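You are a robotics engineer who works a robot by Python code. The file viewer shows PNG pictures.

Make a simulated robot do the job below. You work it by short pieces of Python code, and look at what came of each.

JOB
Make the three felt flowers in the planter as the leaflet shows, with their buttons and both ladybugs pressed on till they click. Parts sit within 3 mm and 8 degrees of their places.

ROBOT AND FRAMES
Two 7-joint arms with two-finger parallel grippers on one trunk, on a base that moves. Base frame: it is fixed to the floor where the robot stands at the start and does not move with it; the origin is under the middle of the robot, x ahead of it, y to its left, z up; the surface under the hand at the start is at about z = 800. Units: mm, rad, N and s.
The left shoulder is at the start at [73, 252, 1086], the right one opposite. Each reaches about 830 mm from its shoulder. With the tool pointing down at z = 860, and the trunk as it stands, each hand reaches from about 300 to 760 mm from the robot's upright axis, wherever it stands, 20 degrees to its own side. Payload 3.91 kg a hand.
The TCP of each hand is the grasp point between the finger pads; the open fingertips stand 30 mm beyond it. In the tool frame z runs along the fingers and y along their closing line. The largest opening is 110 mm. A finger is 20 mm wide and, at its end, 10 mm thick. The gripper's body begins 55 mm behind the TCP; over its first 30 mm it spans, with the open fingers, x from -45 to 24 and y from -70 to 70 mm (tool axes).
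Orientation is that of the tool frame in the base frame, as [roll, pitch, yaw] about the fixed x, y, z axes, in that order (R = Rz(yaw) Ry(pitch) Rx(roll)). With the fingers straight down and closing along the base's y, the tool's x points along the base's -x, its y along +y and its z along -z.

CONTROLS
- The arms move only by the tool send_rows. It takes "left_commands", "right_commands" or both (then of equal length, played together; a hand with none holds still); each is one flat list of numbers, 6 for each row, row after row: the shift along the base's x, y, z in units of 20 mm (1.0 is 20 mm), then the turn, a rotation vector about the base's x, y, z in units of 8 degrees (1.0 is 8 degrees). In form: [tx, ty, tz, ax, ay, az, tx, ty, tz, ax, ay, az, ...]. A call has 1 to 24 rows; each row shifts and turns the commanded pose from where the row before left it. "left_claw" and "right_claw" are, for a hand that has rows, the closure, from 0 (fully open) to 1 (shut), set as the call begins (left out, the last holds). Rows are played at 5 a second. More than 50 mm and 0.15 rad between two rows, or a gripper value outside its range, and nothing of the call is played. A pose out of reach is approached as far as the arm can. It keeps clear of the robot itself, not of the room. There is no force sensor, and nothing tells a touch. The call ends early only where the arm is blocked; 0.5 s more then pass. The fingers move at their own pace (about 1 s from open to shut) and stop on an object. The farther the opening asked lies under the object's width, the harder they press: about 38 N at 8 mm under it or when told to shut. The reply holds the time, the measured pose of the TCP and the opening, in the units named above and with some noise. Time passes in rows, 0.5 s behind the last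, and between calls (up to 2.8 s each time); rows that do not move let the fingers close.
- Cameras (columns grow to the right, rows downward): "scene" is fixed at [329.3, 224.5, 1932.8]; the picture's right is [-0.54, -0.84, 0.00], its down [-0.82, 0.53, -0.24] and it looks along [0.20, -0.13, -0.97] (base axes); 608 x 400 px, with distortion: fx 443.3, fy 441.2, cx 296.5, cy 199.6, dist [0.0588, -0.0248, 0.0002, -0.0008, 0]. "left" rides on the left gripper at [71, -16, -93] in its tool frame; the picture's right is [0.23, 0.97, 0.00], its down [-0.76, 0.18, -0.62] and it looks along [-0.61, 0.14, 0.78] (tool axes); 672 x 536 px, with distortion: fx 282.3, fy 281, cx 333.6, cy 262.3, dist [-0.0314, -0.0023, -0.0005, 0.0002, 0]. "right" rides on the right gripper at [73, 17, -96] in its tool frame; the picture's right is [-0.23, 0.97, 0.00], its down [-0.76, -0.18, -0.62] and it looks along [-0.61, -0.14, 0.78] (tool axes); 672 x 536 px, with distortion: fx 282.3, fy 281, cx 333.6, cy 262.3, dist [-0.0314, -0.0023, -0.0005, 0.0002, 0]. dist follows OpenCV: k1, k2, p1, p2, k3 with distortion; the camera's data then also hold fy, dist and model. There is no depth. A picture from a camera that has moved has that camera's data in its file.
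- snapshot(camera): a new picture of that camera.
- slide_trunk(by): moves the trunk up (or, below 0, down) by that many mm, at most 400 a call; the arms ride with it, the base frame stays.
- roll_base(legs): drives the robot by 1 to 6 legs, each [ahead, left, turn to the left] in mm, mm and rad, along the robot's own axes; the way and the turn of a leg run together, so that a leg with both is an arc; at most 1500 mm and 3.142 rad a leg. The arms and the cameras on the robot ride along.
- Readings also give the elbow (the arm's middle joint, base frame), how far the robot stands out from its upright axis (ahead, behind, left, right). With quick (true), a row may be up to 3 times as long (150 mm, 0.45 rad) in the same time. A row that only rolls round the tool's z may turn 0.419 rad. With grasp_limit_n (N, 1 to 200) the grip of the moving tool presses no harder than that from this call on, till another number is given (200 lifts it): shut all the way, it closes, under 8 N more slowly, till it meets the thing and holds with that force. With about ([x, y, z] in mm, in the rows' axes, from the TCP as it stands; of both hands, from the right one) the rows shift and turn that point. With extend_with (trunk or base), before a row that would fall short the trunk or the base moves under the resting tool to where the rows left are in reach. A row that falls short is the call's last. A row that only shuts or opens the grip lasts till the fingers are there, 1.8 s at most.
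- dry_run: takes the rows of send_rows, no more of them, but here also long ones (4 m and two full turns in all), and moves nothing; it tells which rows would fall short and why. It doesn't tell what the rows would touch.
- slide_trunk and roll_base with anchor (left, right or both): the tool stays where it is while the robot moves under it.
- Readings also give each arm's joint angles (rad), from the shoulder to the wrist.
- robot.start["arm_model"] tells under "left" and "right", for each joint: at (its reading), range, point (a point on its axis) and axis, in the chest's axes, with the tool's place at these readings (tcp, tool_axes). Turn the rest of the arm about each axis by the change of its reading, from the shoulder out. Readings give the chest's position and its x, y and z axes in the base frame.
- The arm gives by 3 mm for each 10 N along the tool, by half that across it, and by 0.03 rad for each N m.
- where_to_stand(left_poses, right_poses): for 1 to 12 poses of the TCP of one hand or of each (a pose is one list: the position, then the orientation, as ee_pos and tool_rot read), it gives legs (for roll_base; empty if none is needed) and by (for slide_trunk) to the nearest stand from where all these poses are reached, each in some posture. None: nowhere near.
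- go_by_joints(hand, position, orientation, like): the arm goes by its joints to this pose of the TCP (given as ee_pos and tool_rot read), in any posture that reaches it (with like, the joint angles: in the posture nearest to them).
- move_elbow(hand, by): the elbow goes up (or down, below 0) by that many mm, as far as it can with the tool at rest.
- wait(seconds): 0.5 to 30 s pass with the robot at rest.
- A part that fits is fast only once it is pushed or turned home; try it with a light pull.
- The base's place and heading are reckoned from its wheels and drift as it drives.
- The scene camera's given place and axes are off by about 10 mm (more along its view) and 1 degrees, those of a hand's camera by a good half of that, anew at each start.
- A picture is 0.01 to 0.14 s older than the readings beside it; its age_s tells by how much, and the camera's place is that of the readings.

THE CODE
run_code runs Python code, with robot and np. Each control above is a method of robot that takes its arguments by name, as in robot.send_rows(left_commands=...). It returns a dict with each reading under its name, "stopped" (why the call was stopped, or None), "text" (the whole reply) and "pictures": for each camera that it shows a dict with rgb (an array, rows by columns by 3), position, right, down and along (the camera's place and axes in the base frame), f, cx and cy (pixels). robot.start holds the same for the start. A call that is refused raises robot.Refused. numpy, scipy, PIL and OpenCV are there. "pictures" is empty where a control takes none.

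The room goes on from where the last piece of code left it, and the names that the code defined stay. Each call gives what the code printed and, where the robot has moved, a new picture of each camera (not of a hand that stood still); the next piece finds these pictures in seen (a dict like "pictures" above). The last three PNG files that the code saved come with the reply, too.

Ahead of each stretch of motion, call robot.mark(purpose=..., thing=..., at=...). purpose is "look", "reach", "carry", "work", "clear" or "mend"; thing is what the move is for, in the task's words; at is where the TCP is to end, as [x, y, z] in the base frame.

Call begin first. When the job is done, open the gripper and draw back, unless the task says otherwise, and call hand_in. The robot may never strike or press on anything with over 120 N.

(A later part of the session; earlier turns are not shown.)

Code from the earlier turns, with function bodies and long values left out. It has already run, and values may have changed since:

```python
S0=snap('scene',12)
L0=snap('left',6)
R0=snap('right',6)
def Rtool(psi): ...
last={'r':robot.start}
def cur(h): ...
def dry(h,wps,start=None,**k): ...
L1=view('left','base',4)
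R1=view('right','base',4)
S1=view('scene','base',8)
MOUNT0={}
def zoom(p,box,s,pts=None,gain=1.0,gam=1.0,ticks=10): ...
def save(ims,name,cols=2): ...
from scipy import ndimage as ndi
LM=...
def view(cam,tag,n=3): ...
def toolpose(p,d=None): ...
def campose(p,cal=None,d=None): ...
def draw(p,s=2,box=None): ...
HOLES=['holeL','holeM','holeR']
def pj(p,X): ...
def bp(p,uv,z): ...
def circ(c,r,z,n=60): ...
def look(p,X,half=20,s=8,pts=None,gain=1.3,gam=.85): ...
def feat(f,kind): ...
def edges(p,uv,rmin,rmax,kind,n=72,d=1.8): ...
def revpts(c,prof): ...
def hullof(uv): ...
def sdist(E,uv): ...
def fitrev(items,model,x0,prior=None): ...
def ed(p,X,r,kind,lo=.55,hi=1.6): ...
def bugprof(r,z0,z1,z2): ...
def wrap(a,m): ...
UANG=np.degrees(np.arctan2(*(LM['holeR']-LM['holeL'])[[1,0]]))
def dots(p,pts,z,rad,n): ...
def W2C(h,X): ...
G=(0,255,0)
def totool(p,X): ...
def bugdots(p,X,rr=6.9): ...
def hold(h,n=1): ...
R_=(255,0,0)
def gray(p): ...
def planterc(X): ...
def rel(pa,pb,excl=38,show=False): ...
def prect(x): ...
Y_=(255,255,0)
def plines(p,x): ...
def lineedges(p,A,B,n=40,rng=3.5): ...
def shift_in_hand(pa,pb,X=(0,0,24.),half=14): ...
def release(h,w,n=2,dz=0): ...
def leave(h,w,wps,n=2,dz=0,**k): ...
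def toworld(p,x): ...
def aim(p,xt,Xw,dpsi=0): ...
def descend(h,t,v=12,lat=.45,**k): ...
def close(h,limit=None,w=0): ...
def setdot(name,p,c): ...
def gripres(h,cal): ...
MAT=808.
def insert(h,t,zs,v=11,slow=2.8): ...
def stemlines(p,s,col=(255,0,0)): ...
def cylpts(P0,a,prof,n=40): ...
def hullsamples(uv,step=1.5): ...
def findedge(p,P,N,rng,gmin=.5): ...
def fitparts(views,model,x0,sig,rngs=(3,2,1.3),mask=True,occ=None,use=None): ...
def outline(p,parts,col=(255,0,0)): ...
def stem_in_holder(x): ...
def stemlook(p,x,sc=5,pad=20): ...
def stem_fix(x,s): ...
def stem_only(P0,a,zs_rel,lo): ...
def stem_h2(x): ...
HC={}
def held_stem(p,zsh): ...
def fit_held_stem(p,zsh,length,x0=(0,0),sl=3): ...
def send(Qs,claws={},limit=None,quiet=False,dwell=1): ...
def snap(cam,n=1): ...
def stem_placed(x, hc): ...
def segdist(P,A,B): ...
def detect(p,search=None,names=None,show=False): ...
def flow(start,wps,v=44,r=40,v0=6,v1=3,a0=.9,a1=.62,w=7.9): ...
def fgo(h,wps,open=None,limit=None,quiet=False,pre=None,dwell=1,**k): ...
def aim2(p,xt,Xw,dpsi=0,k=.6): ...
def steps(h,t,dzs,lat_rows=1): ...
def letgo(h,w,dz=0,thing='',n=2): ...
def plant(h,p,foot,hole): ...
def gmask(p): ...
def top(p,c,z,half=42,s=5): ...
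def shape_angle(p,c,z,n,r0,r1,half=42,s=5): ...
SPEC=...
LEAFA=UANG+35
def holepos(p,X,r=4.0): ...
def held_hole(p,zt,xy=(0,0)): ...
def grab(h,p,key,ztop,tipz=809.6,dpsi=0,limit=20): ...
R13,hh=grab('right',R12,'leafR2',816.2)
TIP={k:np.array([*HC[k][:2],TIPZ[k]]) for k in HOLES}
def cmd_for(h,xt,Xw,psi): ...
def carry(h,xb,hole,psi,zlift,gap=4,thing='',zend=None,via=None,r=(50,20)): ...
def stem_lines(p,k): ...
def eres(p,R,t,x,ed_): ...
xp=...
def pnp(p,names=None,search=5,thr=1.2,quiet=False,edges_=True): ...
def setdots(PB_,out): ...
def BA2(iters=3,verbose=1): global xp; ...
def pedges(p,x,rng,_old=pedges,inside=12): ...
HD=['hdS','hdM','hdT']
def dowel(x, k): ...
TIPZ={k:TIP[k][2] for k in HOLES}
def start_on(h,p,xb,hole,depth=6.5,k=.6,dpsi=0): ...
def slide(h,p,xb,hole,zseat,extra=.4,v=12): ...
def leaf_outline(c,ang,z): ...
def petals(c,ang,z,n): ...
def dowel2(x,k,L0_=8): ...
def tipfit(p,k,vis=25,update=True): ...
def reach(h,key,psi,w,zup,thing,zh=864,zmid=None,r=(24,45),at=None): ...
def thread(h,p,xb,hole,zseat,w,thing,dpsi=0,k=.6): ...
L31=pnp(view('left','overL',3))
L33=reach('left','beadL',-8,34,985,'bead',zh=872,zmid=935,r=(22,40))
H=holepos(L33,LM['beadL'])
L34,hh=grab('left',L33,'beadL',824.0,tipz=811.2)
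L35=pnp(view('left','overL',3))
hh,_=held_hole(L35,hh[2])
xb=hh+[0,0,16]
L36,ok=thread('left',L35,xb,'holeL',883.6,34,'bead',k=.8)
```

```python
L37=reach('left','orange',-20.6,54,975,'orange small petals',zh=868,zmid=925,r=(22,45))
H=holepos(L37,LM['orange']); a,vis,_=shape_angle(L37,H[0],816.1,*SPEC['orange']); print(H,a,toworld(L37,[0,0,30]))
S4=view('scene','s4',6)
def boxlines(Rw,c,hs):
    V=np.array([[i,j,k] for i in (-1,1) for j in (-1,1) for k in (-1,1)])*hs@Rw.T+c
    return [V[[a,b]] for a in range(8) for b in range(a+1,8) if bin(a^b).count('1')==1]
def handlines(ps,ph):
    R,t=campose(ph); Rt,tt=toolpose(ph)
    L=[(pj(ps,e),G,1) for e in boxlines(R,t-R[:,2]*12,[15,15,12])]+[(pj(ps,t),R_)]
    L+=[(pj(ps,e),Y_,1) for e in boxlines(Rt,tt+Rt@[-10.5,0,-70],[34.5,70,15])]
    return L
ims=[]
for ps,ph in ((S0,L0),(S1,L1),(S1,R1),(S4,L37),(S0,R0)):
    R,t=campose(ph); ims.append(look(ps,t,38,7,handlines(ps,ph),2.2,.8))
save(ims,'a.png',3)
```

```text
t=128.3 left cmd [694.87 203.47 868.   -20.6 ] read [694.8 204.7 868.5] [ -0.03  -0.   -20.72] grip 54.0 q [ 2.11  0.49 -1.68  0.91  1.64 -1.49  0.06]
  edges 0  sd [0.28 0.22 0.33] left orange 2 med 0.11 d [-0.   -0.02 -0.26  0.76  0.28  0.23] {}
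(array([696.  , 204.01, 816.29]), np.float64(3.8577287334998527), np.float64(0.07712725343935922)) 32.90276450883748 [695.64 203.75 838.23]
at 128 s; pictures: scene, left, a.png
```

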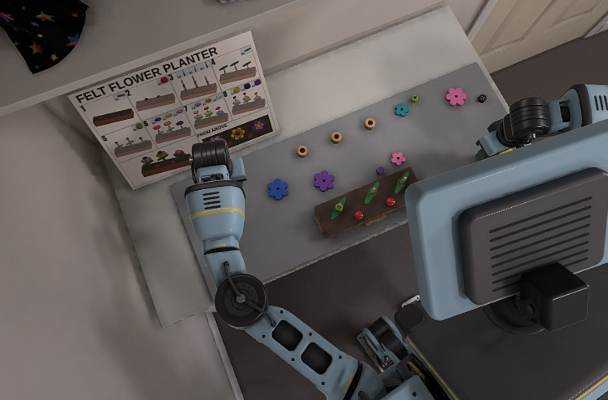

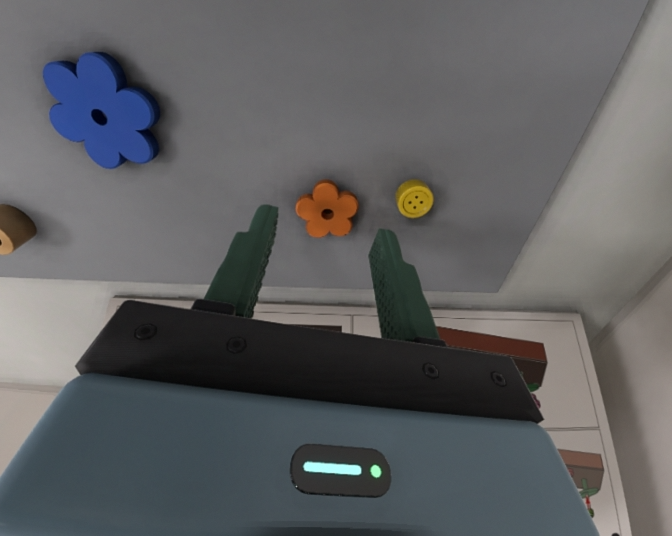

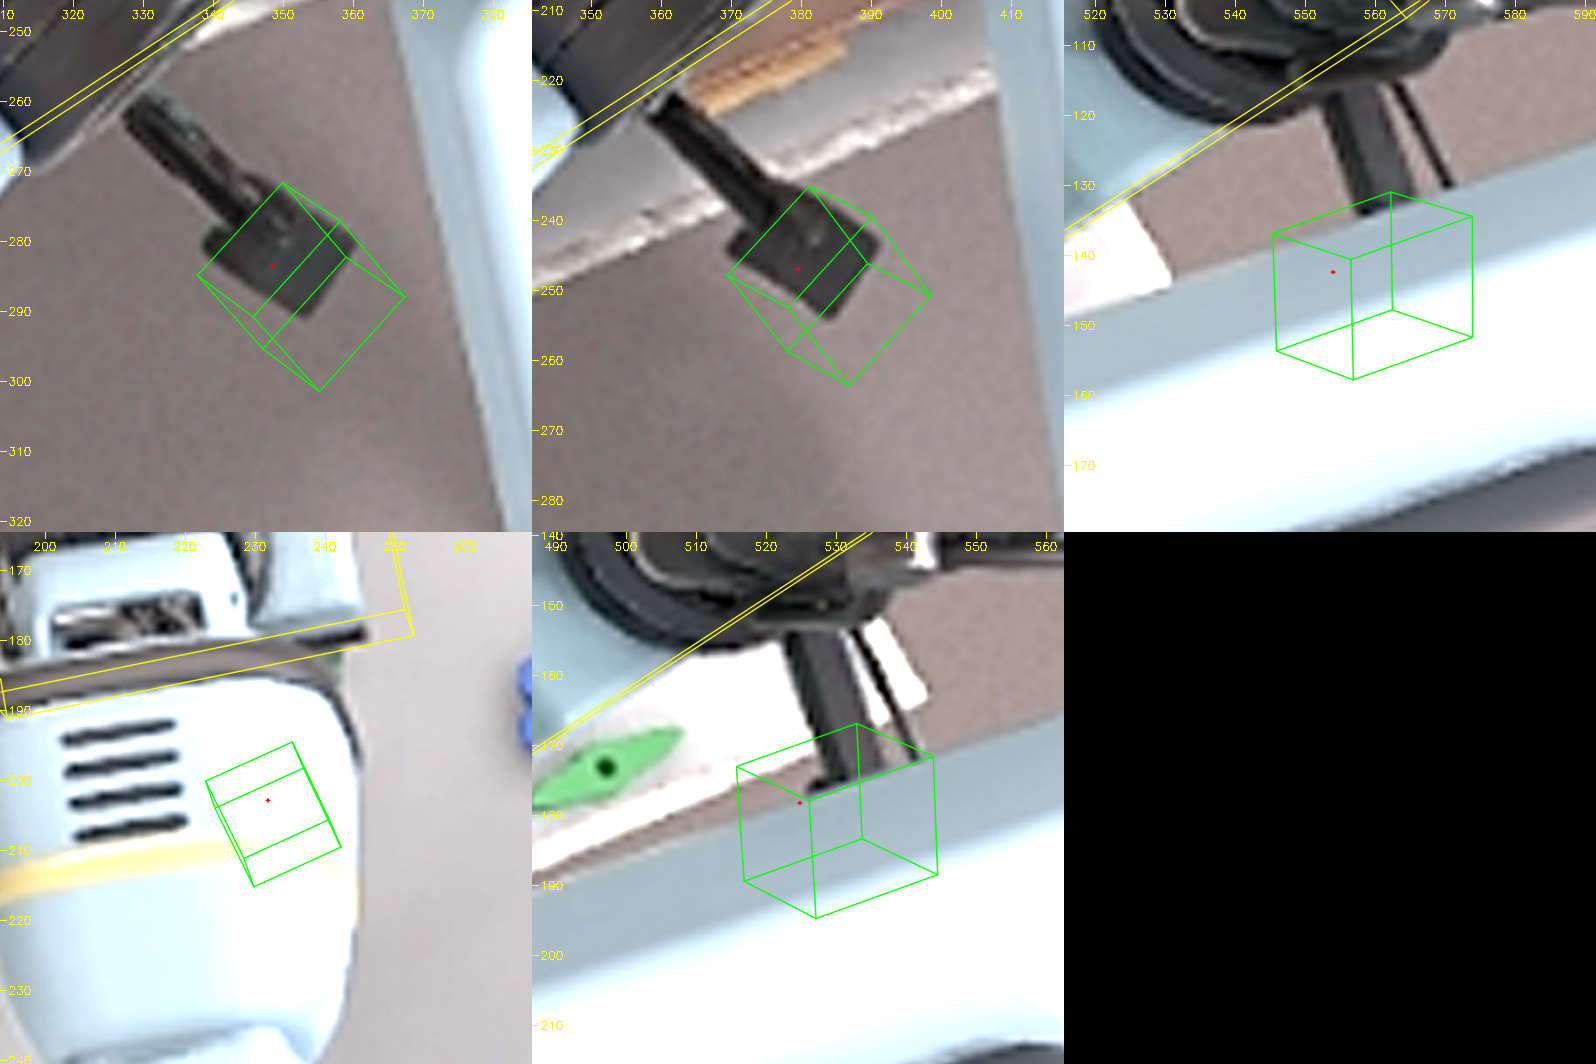

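```python
def holepos(p,X,r=3.9):
    """centre of a part's top hole by matching a ring of edges; X is the guess, its height is trusted"""
    X=np.array(X,float); a=np.linspace(0,2*np.pi,32,endpoint=False); u=np.c_[np.cos(a),np.sin(a),0*a]
    g=np.log(p['f32'].sum(2)+30); g=ndi.gaussian_filter(g,.6); D=np.array([(dx,dy,0) for dx in np.arange(-5,5.01,.25) for dy in np.arange(-5,5.01,.25)])
    def samp(rr):
        uv=pj(p,(X+D[:,None]+rr*u).reshape(-1,3)); return ndi.map_coordinates(g,[uv[:,1],uv[:,0]],order=1).reshape(len(D),-1)
    df=samp(r+.65)-samp(r-.65); sc=np.sqrt(np.abs(df)).mean(1)+.5*np.sign(df).mean(1)*np.sqrt(np.abs(df)).mean(1); c0=X+D[sc.argmax()]
    x,e,n=fitparts([p],lambda x:[circ(x,x[2],X[2])],[c0[0],c0[1],r],[2,2,.1],rngs=(1.3,1.0),mask=False)
    return np.array([x[0],x[1],X[2]]),x[2],e
print(held_hole(L34,16.98),held_hole(L35,16.98),held_hole(L31,23.36),held_hole(R13,22.3))
robot.mark(purpose='reach',thing='bead',at=[401.3,-403.2,841])
R22=pnp(view('right','beadR2',3)); print(holepos(R22,LM['beadR2']))
R23,hh=grab('right',R22,'beadR2',824.0,tipz=811.4)
xb=hh+[0,0,16]
assert 13<last['r']['right_grip_width']<21 and abs(hh[1])<.7
carry('right',xb,'holeR',-10,945,thing='bead',zend=903,r=(70,20))
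R24=pnp(view('right','overR',3)); hh,rr=held_hole(R24,hh[2]); xb=hh+[0,0,16]; print(toworld(R24,xb),TIP['holeR'],hh,rr)
save([zoom(R23,(280,160,380,280),6,None,1.7,.8),zoom(R24,(280,140,380,260),6,stem_lines(R24,'holeR'),1.7,.8)],'a.png',2)
```

```text
(array([ 0.06, -0.04, 16.98]), np.float64(3.580165015538332)) (array([-0.06, -0.21, 16.98]), np.float64(3.892448287604014)) (array([ 0.01, -0.12, 23.36]), np.float64(3.924746080644286)) (array([ 0.62, -0.06, 22.3 ]), np.float64(3.894157742631843))
  edges 0  sd [0.2  0.2  0.27] right beadR2 3 med 0.17 d [-0.1   0.21 -0.11 -0.91 -0.36  0.22] {}
(array([ 401.36, -403.32,  824.04]), np.float64(3.8779547258782454), np.float64(0.0810386430649146))
t=130.8 right cmd [ 402.04 -402.82  841.19  -10.  ] read [ 401.4 -403.4  842.1] [ -0.26   0.17 -10.12] grip 16.8 q [ 2.24  1.28 -1.91  2.29 -1.68  1.4  -1.96]
  edges 0  sd [0.46 0.72 0.88] right beadR2held 1 med 0.02 d [-0.22  0.22 -0.12 -0.93 -0.3   0.51] {}
held hole (tool) [-0.02 -0.21 17.7 ] r 3.92 tips z 811.7
t=133.6 right cmd [ 455.91 -165.57  947.1   -10.  ] read [ 456.5 -167.5  947.3] [ -0.15   0.11 -10.12] grip 16.8 q [ 2.37  0.5  -1.7   1.98 -1.36  1.48 -1.51]
  edges 45 0.09 sd [0.13 0.12 0.15] right overR 14 med 0.08 d [-0.05  0.13 -0.1   0.19 -0.78 -0.16] {}
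[ 455.98 -166.54  913.24] [ 455.89 -166.37  909.6 ] [ 0.01 -0.17 17.7 ] 3.9403259189479534
at 134 s; pictures: scene, right, a.png
```

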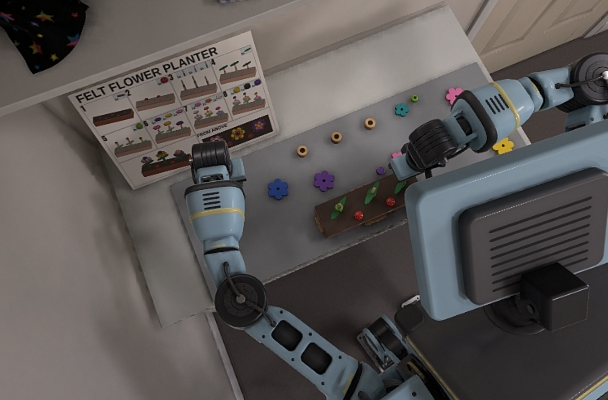

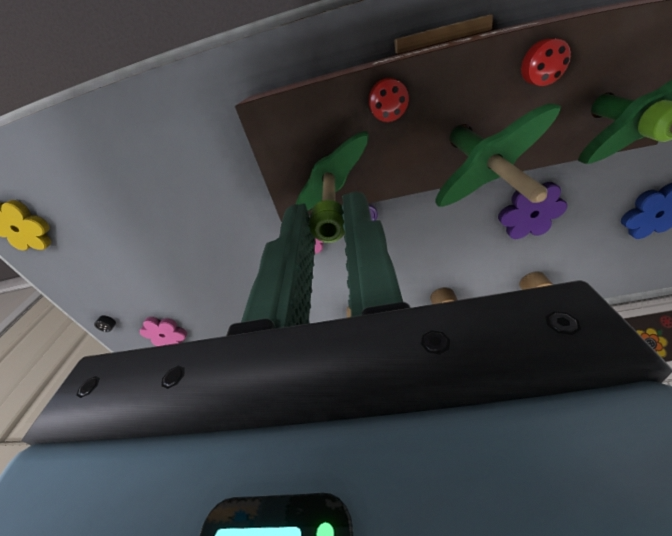

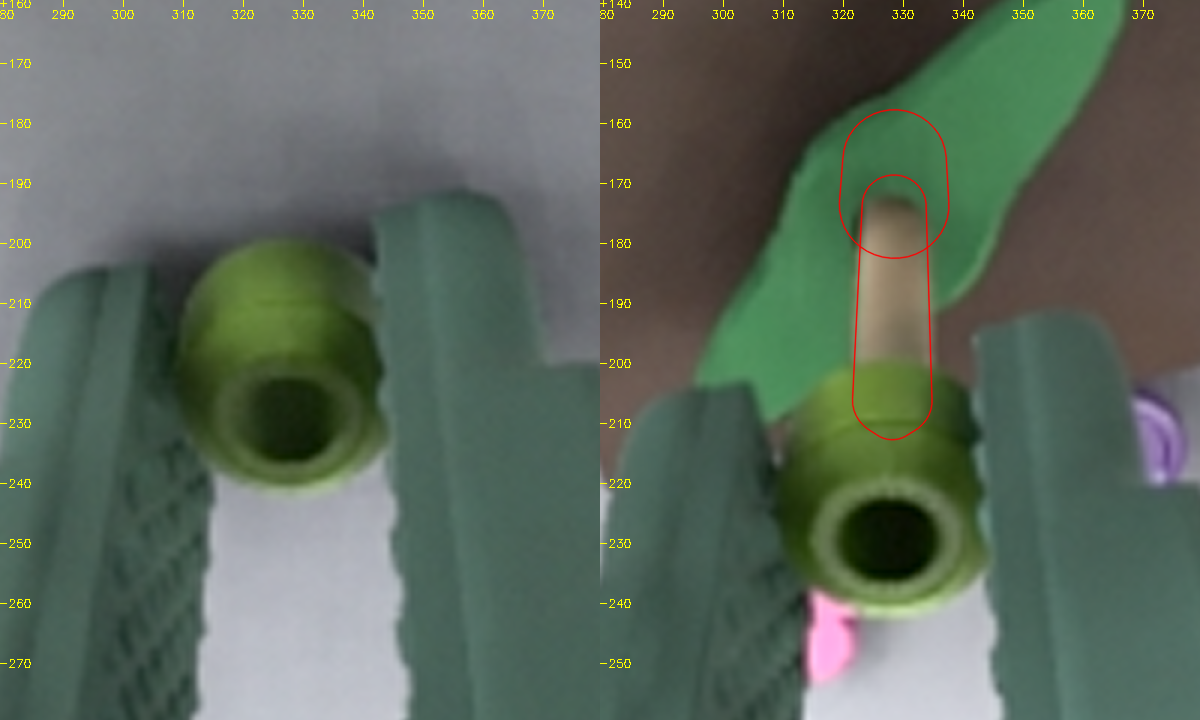

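```python
R25,ok=thread('right',R24,xb,'holeR',869.6,34,'bead',k=.8)
if ok:
    ol=tipfit(R25,'holeR',18)
    save([zoom(R25,(260,140,400,290),6,[(pj(R25,leaf_outline(HC['holeR'],LEAFA,869.6)),R_,1),(pj(R25,circ(HC['holeR'],5.5,885.6)),R_,1)]+ol,2,.8)],'a.png')
    R26=reach('right','beadR1',-45,34,970,'bead',zh=872,zmid=930,r=(22,40)); print(holepos(R26,LM['beadR1']))
```

```text
t=135.0 right cmd [ 455.85 -165.44  936.96  -10.  ] read [ 456.8 -165.8  938.3] [ -0.15   0.11 -10.12] grip 16.8 q [ 2.36  0.5  -1.71  1.99 -1.38  1.47 -1.51]
  edges 44 0.1 sd [0.17 0.17 0.19] right on 11 med 0.07 d [-0.13  0.11 -0.12 -0.01 -0.72  1.59] {}
underside [ 455.73 -166.39  904.85] tip [ 455.89 -166.37  909.6 ] depth 4.75
shift in hand px [-0.01 -0.02]
t=136.4 right cmd [ 455.77 -165.5   901.31  -10.  ] read [ 455.2 -166.3  902.8] [ -0.15   0.11 -10.12] grip 16.8 q [ 2.3   0.5  -1.76  2.   -1.46  1.41 -1.49]
  edges 39 0.09 sd [0.12 0.11 0.15] right seat 10 med 0.08 d [-0.1   0.1  -0.08 -0.33 -0.63  1.7 ] {}
underside [ 455.34 -166.35  869.31] seat 869.6
  edges 39 0.1 sd [0.12 0.11 0.15] right free 10 med 0.08 d [-0.12  0.09 -0.1  -0.43 -0.54  1.61] {}
tip holeR [ 455.76 -166.3 ] vs hole [0.41 0.31] med 0.1 69
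t=140.1 right cmd [ 637.47 -356.56  872.    -45.  ] read [ 638.5 -359.1  874.2] [  0.15   0.11 -44.9 ] grip 33.9 q [ 2.23  0.66 -1.84  1.31 -1.43  1.41 -1.73]
  edges 0  sd [0.15 0.14 0.31] right beadR1 3 med 0.07 d [ 0.19 -0.02  0.22  0.28 -1.41  1.79] {}
(array([ 637.55, -357.19,  824.1 ]), np.float64(3.9013257870013693), np.float64(0.02071738753677721))
at 140 s; pictures: scene, right, a.png
```

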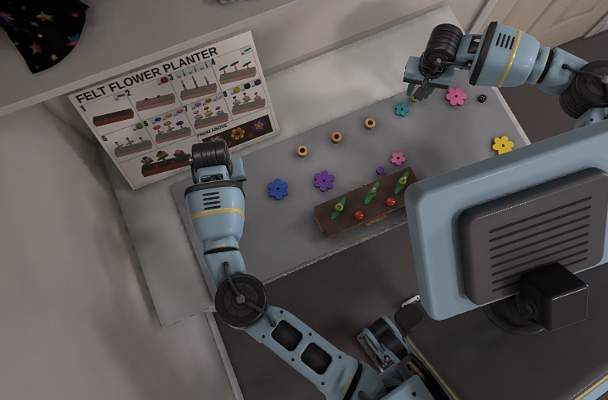

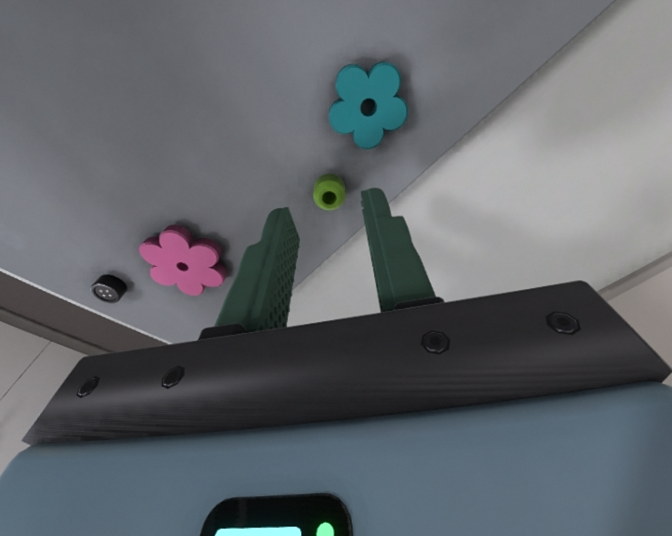

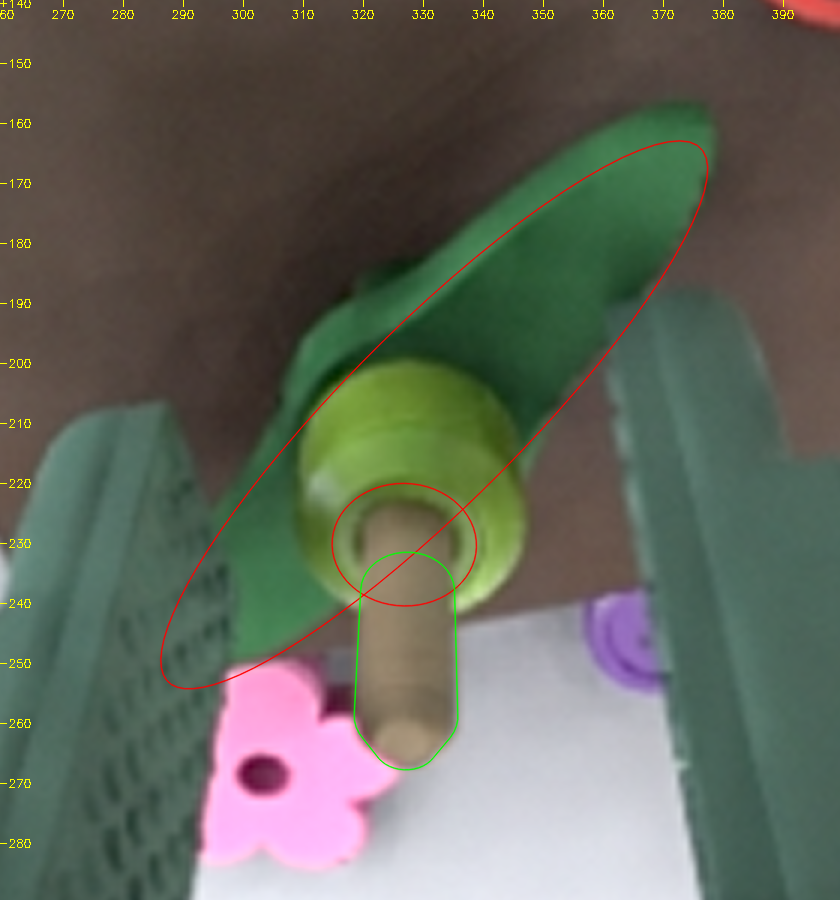

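```python
R27,hh=grab('right',R26,'beadR1',824.0,tipz=811.4)
xb=hh+[0,0,16]
assert 13<last['r']['right_grip_width']<21 and abs(hh[1])<.7
carry('right',xb,'holeM',-30,965,thing='bead',zend=931,r=(70,20))
R28=pnp(view('right','overM',3)); hh,rr=held_hole(R28,hh[2]); xb=hh+[0,0,16]; print(toworld(R28,xb),TIP['holeM'],hh,rr)
save([zoom(R27,(280,160,380,280),6,None,1.7,.8),zoom(R28,(280,140,380,260),6,stem_lines(R28,'holeM'),1.7,.8)],'a.png',2)
```

```text
t=142.4 right cmd [ 637.4  -356.24  840.24  -45.  ] read [ 636.9 -357.5  841.6] [  0.15   0.17 -44.78] grip 16.9 q [ 2.17  0.65 -1.84  1.3  -1.46  1.36 -1.73]
  edges 0  sd [0.11 0.1  0.28] right beadR1held 2 med 0.01 d [ 0.23  0.01  0.23  0.23 -1.79  1.24] {}
held hole (tool) [ 0.36 -0.27 17.48] r 3.97 tips z 811.48
t=145.5 right cmd [470.74 -79.52 974.88 -30.  ] read [470.4 -80.9 975.3] [ -0.03   0.29 -29.94] grip 16.9 q [ 2.41  0.24 -1.68  1.74 -1.28  1.49 -1.16]
  edges 67 0.1 sd [0.21 0.17 0.17] right overM 16 med 0.16 d [ 0.09  0.28  0.1   0.85 -1.61  3.05] {'dotR0': [0.9, -0.6]}
[470.97 -81.14 944.45] [470.3  -80.17 937.6 ] [ 0.37 -0.28 17.48] 3.9556218593103445
at 146 s; pictures: scene, right, a.png
```

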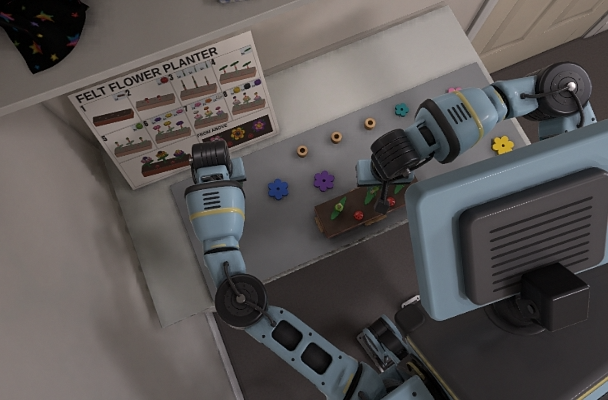

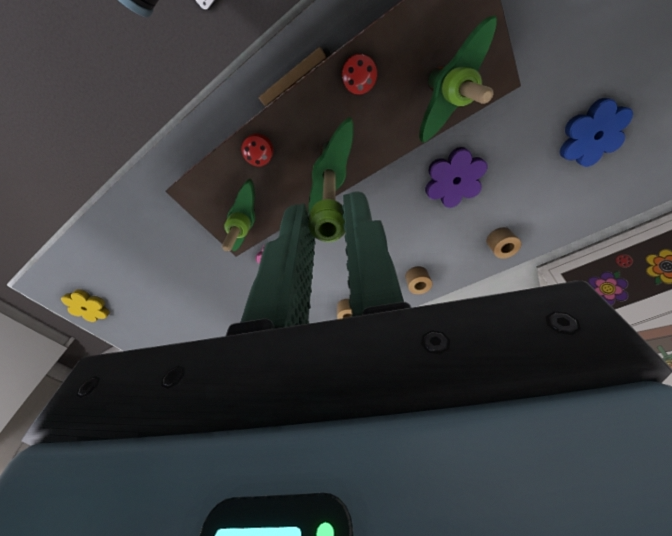

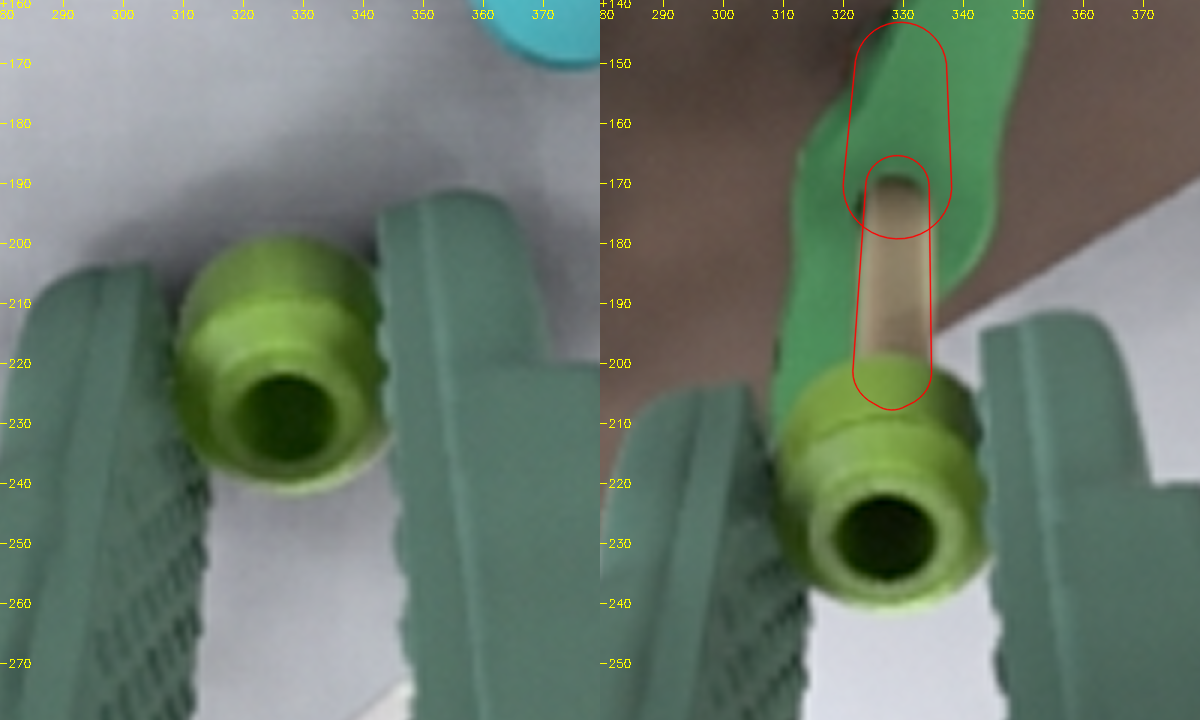

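```python
R29,ok=thread('right',R28,xb,'holeM',897.6,34,'bead',k=.65)
if ok:
    ol=tipfit(R29,'holeM',18)
    save([zoom(R29,(260,140,400,290),6,[(pj(R29,leaf_outline(HC['holeM'],LEAFA,897.6)),R_,1),(pj(R29,circ(HC['holeM'],5.5,913.6)),R_,1)]+ol,2,.8)],'a.png')
```

```text
t=146.9 right cmd [470.37 -78.91 961.53 -30.  ] read [471.5 -78.3 963.5] [ -0.03   0.29 -29.94] grip 16.9 q [ 2.39  0.24 -1.69  1.75 -1.3   1.48 -1.15]
  edges 60 0.05 sd [0.18 0.16 0.15] right on 15 med 0.13 d [ 0.1   0.3   0.09  0.33 -1.03  2.08] {'yellow': [-0.7, 0.1], 'dotR0': [0.9, -0.8]}
underside [470.07 -79.94 930.13] tip [470.3  -80.17 937.6 ] depth 7.47
shift in hand px [ 0.1  -0.03]
t=148.4 right cmd [470.48 -78.98 928.6  -30.  ] read [471.2 -78.5 930.3] [ -0.03   0.29 -29.94] grip 16.9 q [ 2.35  0.23 -1.74  1.76 -1.35  1.42 -1.13]
  edges 50 0.1 sd [0.14 0.12 0.13] right seat 14 med 0.13 d [ 0.1   0.32  0.07  0.7  -0.16  1.97] {'yellow': [-0.8, 0.1], 'dotR0': [1.0, -0.4]}
underside [470.54 -79.14 897.09] seat 897.6
  edges 46 0.1 sd [0.13 0.12 0.13] right free 14 med 0.14 d [ 0.08  0.31  0.08  0.55 -0.16  1.84] {'yellow': [-0.9, 0.1], 'dotR0': [0.8, -0.5]}
tip holeM [470.66 -80.11] vs hole [ 0.46 -0.25] med 0.11 72
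at 149 s; pictures: scene, right, a.png
```

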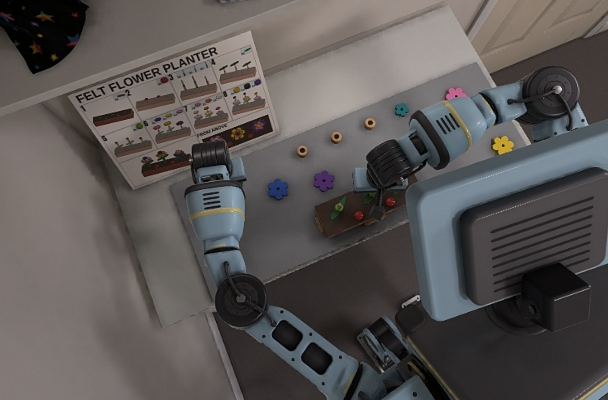

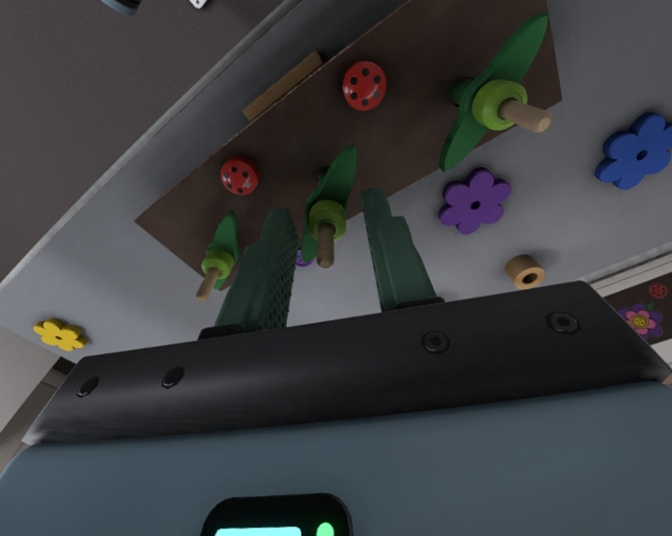

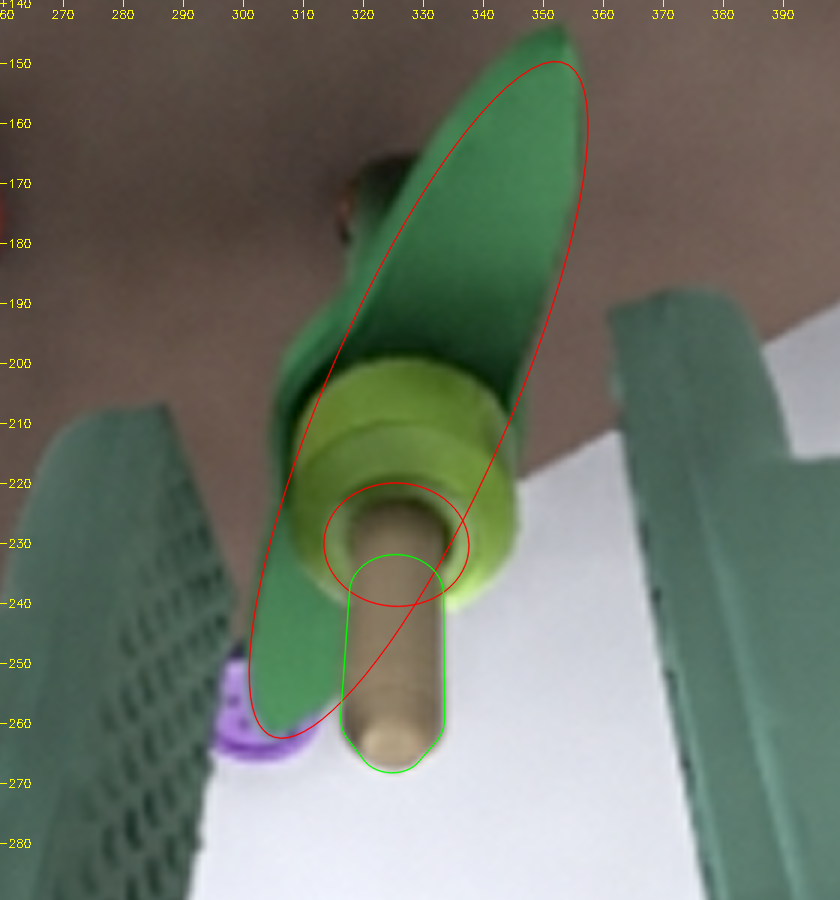

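```python
def boxcloud(lo,hi,st=5):
    ax=[np.linspace(a,b,max(2,int(np.ceil((b-a)/st))+1)) for a,b in zip(lo,hi)]; Gd=np.array(np.meshgrid(*ax)).reshape(3,-1).T
    return Gd[((Gd==lo)|(Gd==hi)).any(1)]
def handcloud(h,w):
    out={}
    F=[]
    for sg in (-1,1):
        for z0,z1,th,hw in ((10,30,10,10),(-20,10,18,11),(-55,-20,22,12)):
            B=boxcloud(np.array([-hw,w/2,z0],float),np.array([hw,w/2+th,z1],float),4); B[:,1]*=sg; F.append(B)
    out['finger']=np.vstack(F); out['body']=np.vstack([boxcloud(np.array([-45,-70,-85.]),np.array([24,70,-55.])),boxcloud(np.array([-55,-72,-130.]),np.array([42,72,-85.]))])
    Rm_,tm_=MOUNT0[h]; out['camera']=boxcloud(np.array([-14,-14,-24.]),np.array([14,14,3.]),4)@Rm_.T+tm_
    return out
LAY={'holeR':3,'holeM':3,'holeL':3}   # 3: up to the bead, 4 big, 5 small, 6 button
LOOSE={k:(LM[k][:2],r_,816.) for k,r_ in dict(purple=29.3,pink=29.3,yellow=29.3,blue=29.3,teal=20.3,orange=20.3,white=20.3,pinkS=20.3).items()}
LOOSE.update({k:(LM[k][:2],14,828.) for k in HD}); LOOSE.update(yelB=(np.array([693.9,257.6]),10,818.),purB=(np.array([518.5,-158.5]),10,818.),blkB=(np.array([534.,-510]),10,818.))
def obstacles(skip=()):
    O_=[(k,c,r_,MAT,z) for k,(c,r_,z) in LOOSE.items() if k not in skip]
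    for k in HOLES:
        if k in skip: continue
        c=HC[k][:2]; s=TIPZ[k]-48; O_+=[(k+' stem',c,6,848,s),(k+' dowel',c,3.5,s,s+48),(k+' bead',c,9,s+8,s+24)]
        O_+=[(k+' leaf',c+d_*np.array([np.cos(np.radians(LEAFA)),np.sin(np.radians(LEAFA))]),r_,s,s+8) for d_,r_ in ((-28,6),(-17,8),(0,11),(17,8),(28,6))]
        if LAY[k]>=4: O_.append((k+' big',c,29.3,s+24,s+32))
        if LAY[k]>=5: O_.append((k+' small',c,20.3,s+32,s+40))
        if LAY[k]>=6: O_.append((k+' button',c,10,s+40,s+51))
    return O_
def clearance(h,poses,w,skip=(),held=None,n=4):
    """poses: list of (R,t)"""
    HCl=handcloud(h,w); res={}
    if held: HCl['held']=np.vstack([circ((0,0),held,z,24) for z in (22,31)])
    Ob=obstacles(skip); uu=np.array([np.cos(np.radians(xp[3])),np.sin(np.radians(xp[3]))]); vv=np.array([-uu[1],uu[0]])
    for R,t in poses:
        for part,Cl in HCl.items():
            X=Cl@R.T+t
            for k,c,r_,z0,z1 in Ob:
                d=np.hypot(np.maximum(np.hypot(X[:,0]-c[0],X[:,1]-c[1])-r_,0),np.maximum(np.maximum(z0-X[:,2],X[:,2]-z1),0)).min()
                res[(part,k)]=min(res.get((part,k),1e9),d)
            q=X[:,:2]-xp[:2]; d=np.sqrt(np.maximum(abs(q@uu)-135,0)**2+np.maximum(abs(q@vv)-42.3,0)**2+np.maximum(X[:,2]-848,0)**2).min(); res[(part,'planter')]=min(res.get((part,'planter'),1e9),d)
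    return [(k,round(float(d),1)) for k,d in sorted(res.items(),key=lambda a:a[1])[:n]]
def posesQ(Q,sub=2):
    Q=np.array(Q,float); Q=np.vstack([np.linspace(Q[i],Q[i+1],sub,endpoint=False) for i in range(len(Q)-1)]+[Q[-1:]]); return [(Rtool(q[3]),q[:3]) for q in Q]
c=cur('right'); P_=LM['purple']
W=[[c[0],c[1],995,c[3]],[P_[0],P_[1],975,-40.3],[P_[0],P_[1],840,-40.3]]
print(clearance('right',posesQ(flow(c,W,r=[22,35],v0=10))[3:],68,skip=['purple']))
print(dry('right',W+[[P_[0],P_[1],985,-40.3],[455.6,-166.3,985,-39.6],[455.6,-166.3,917,-39.6]]))
print(clearance('right',posesQ(flow([P_[0],P_[1],840,-40.3],[[P_[0],P_[1],985,-40.3],[455.6,-166.3,968,-39.6],[455.6,-166.3,917,-39.6]],r=[60,20])),54,skip=['purple','holeR'],held=29.3))
```

```text
[(('finger', 'holeM dowel'), 21.5), (('finger', 'planter'), 24.7), (('finger', 'holeM bead'), 29.7), (('body', 'holeL leaf'), 32.5)]
every row is in reach
[(('held', 'holeM dowel'), 12.6), (('finger', 'holeM leaf'), 17.3), (('finger', 'planter'), 28.1), (('held', 'holeM bead'), 30.0)]
at 149 s; pictures: scene
```

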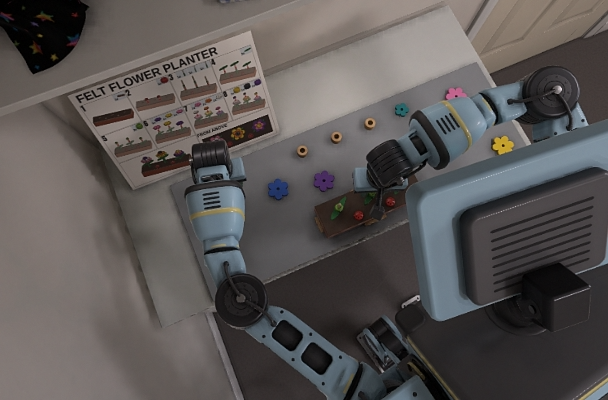

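```python
R30=reach('right','purple',-40.3,68,995,'purple big petals',zh=866,zmid=975,r=(22,35))
H=holepos(R30,LM['purple']); a,vis,_=shape_angle(R30,H[0],816.3,*SPEC['purple']); print(H,a,toworld(R30,[0,0,30]))
save([draw(R30),vis],'a.png',1)
```

```text
t=151.5 right cmd [577.18 -16.61 866.   -40.3 ] read [578.7 -18.3 868.2] [  0.32  -0.11 -40.37] grip 68.1 q [ 2.2  -0.07 -1.81  1.11 -1.38  1.39 -1.29]
  edges 5 0.12 sd [0.2  0.19 0.16] right purple 2 med 0.04 d [-0.01 -0.25 -0.04  0.26 -0.96  2.19] {}
(array([577.31, -17.32, 816.75]), np.float64(3.8684466184302937), np.float64(0.020795159080570613)) 19.880470756148323 [577.57 -17.57 838.19]
at 152 s; pictures: scene, right, a.png
```

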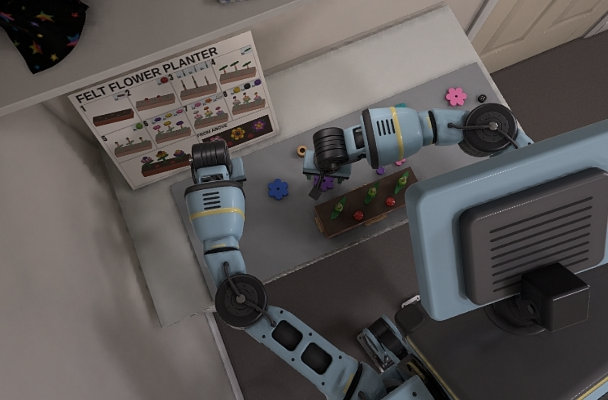

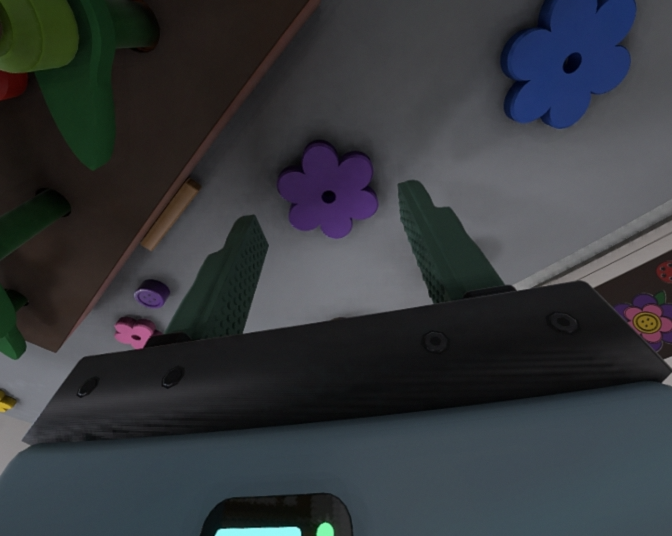

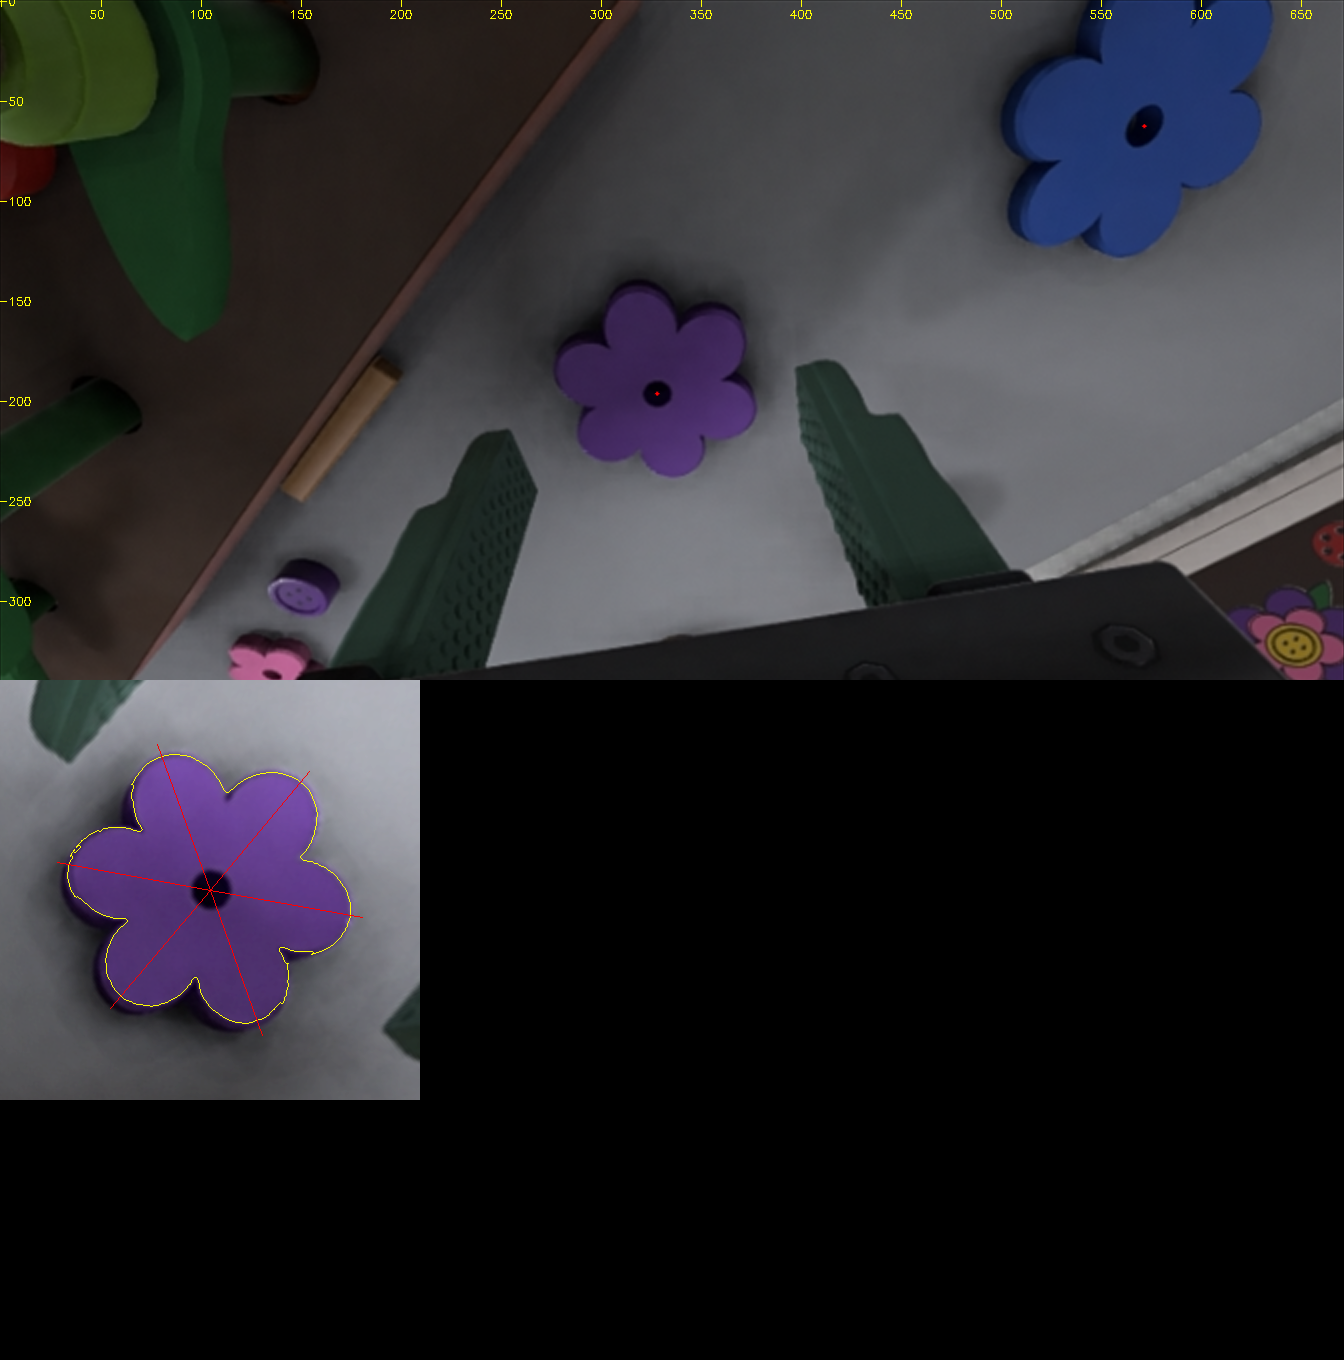

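```python
BIGA=UANG%60
R31,hh=grab('right',R30,'purple',816.8,tipz=810.2); LOOSE.pop('purple')
a,vis,_=shape_angle(R31,toworld(R31,hh),816.8,*SPEC['purple']); print('angle',a)
xb=hh+[0,0,8.8]; ps=R31['cmd'][3]+wrap(BIGA-a,60); print(ps)
save([zoom(R31,(240,140,420,290),5,[(pj(R31,petals(toworld(R31,hh),a,816.8,6)),G,1)],1.7,.8),vis],'a.png')
assert 46<last['r']['right_grip_width']<58 and abs(hh[1])<1
carry('right',xb,'holeR',ps,997,thing='purple big petals',zend=917,r=(70,35))
R32=pnp(view('right','overR',3)); hh,rr=held_hole(R32,hh[2]); xb=hh+[0,0,8.8]; print(toworld(R32,xb),TIP['holeR'],hh,rr)
```

```text
t=154.0 right cmd [577.01 -16.49 838.8  -40.3 ] read [577.8 -17.1 841.1] [  0.32  -0.11 -40.37] grip 51.6 q [ 2.15 -0.07 -1.84  1.1  -1.41  1.35 -1.29]
  edges 2 0.1 sd [0.56 0.36 0.41] right purpleheld 1 med 0.02 d [ 0.15 -0.28 -0.06 -0.68 -1.14  1.68] {}
held hole (tool) [-0.51 -0.17 23.68] r 3.91 tips z 810.48
angle 19.711411326098347
-39.63878406515566
t=157.0 right cmd [ 455.48 -165.24  945.88  -39.64] read [ 455.  -165.7  947.7] [ -0.09   0.11 -39.85] grip 51.6 q [ 2.4   0.5  -1.75  1.99 -1.34  1.44 -1.  ]
  edges 33 0.09 sd [0.19 0.15 0.33] right overR 8 med 0.14 d [ 0.07  0.16 -0.24 -0.63 -1.11  1.31] {}
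[ 454.98 -166.71  914.71] [ 455.76 -166.3   909.6 ] [-0.42 -0.17 23.68] 3.911746419586378
at 157 s; pictures: scene, right, a.png
```

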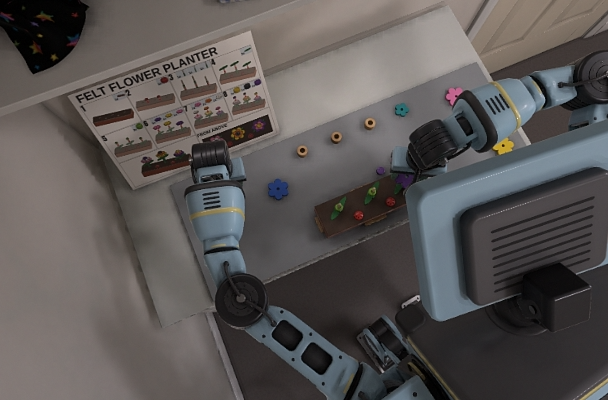

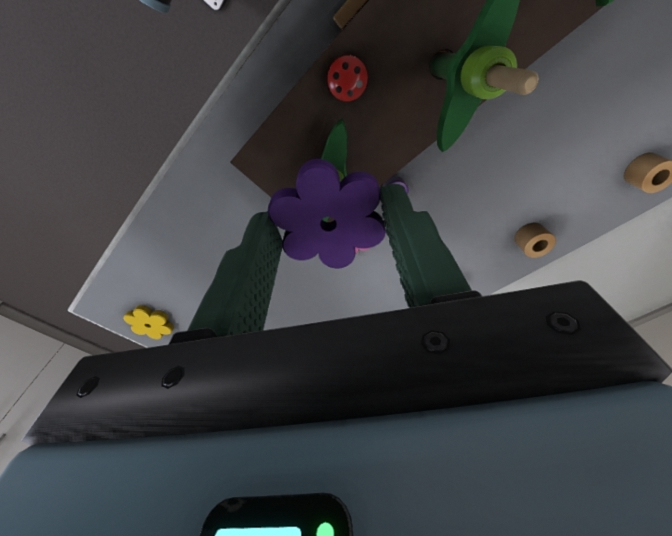

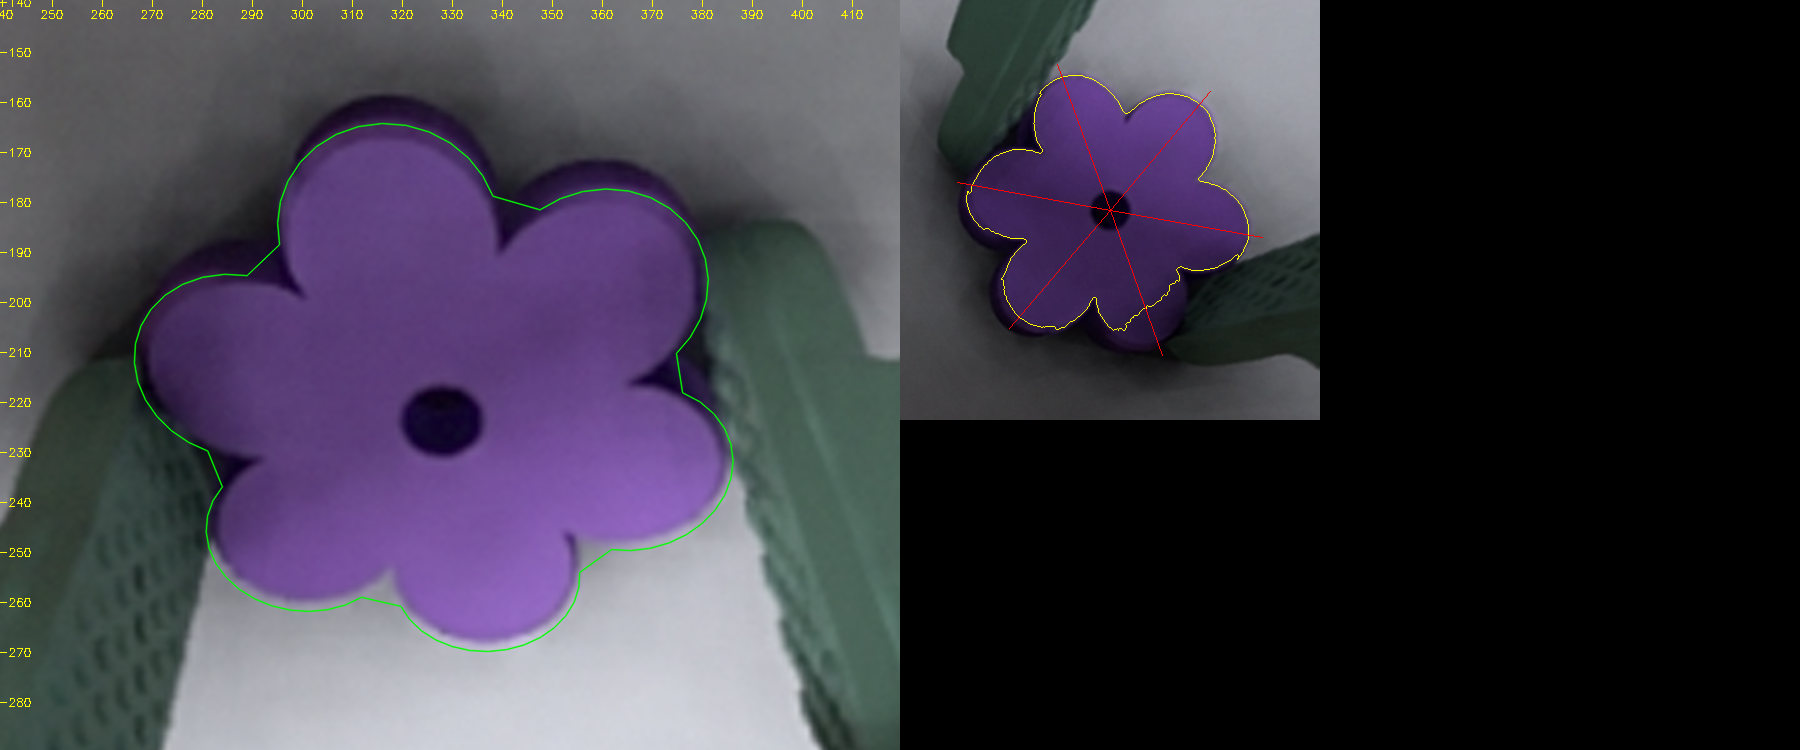

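```python
R33,ok=thread('right',R32,xb,'holeR',885.4,68,'purple big petals',k=.7)
if ok:
    LAY['holeR']=4; ol=tipfit(R33,'holeR',10)
    a,vis,_=shape_angle(R33,[*HC['holeR'][:2],894.2],894.2,*SPEC['purple']); print('angle',a,'want',BIGA)
    save([zoom(R33,(240,140,420,290),5,[(pj(R33,petals(HC['holeR'],BIGA,894.2,6)),R_,1)]+ol,2,.8),vis],'a.png')
```

```text
t=158.3 right cmd [ 456.08 -164.98  934.28  -39.64] read [ 456.1 -166.3  936.4] [ -0.15   0.11 -39.85] grip 51.6 q [ 2.38  0.5  -1.76  1.98 -1.37  1.42 -1.  ]
  edges 51 0.11 sd [0.16 0.13 0.27] right on 8 med 0.19 d [ 0.01  0.2  -0.21  0.24 -0.82  2.57] {}
underside [ 456.42 -166.2   904.36] tip [ 455.76 -166.3   909.6 ] depth 5.24
shift in hand px [-0.13  0.26]
t=159.4 right cmd [ 455.61 -165.1   914.92  -39.64] read [ 457.5 -167.1  917.5] [ -0.09   0.11 -39.85] grip 51.6 q [ 2.35  0.5  -1.78  1.99 -1.41  1.4  -0.99]
  edges 46 0.11 sd [0.14 0.16 0.26] right seat 7 med 0.09 d [-0.06  0.19 -0.22  0.61 -2.09  2.31] {}
underside [ 456.32 -167.63  884.74] seat 885.4
  edges 29 0.08 sd [0.15 0.15 0.26] right free 7 med 0.13 d [-0.04  0.18  0.06  0.48 -1.95  1.8 ] {}
tip holeR [ 455.87 -166.61] vs hole [0.52 0.  ] med 0.21 45
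angle 20.151299349190932 want 20.37262726094268
at 160 s; pictures: scene, right, a.png
```

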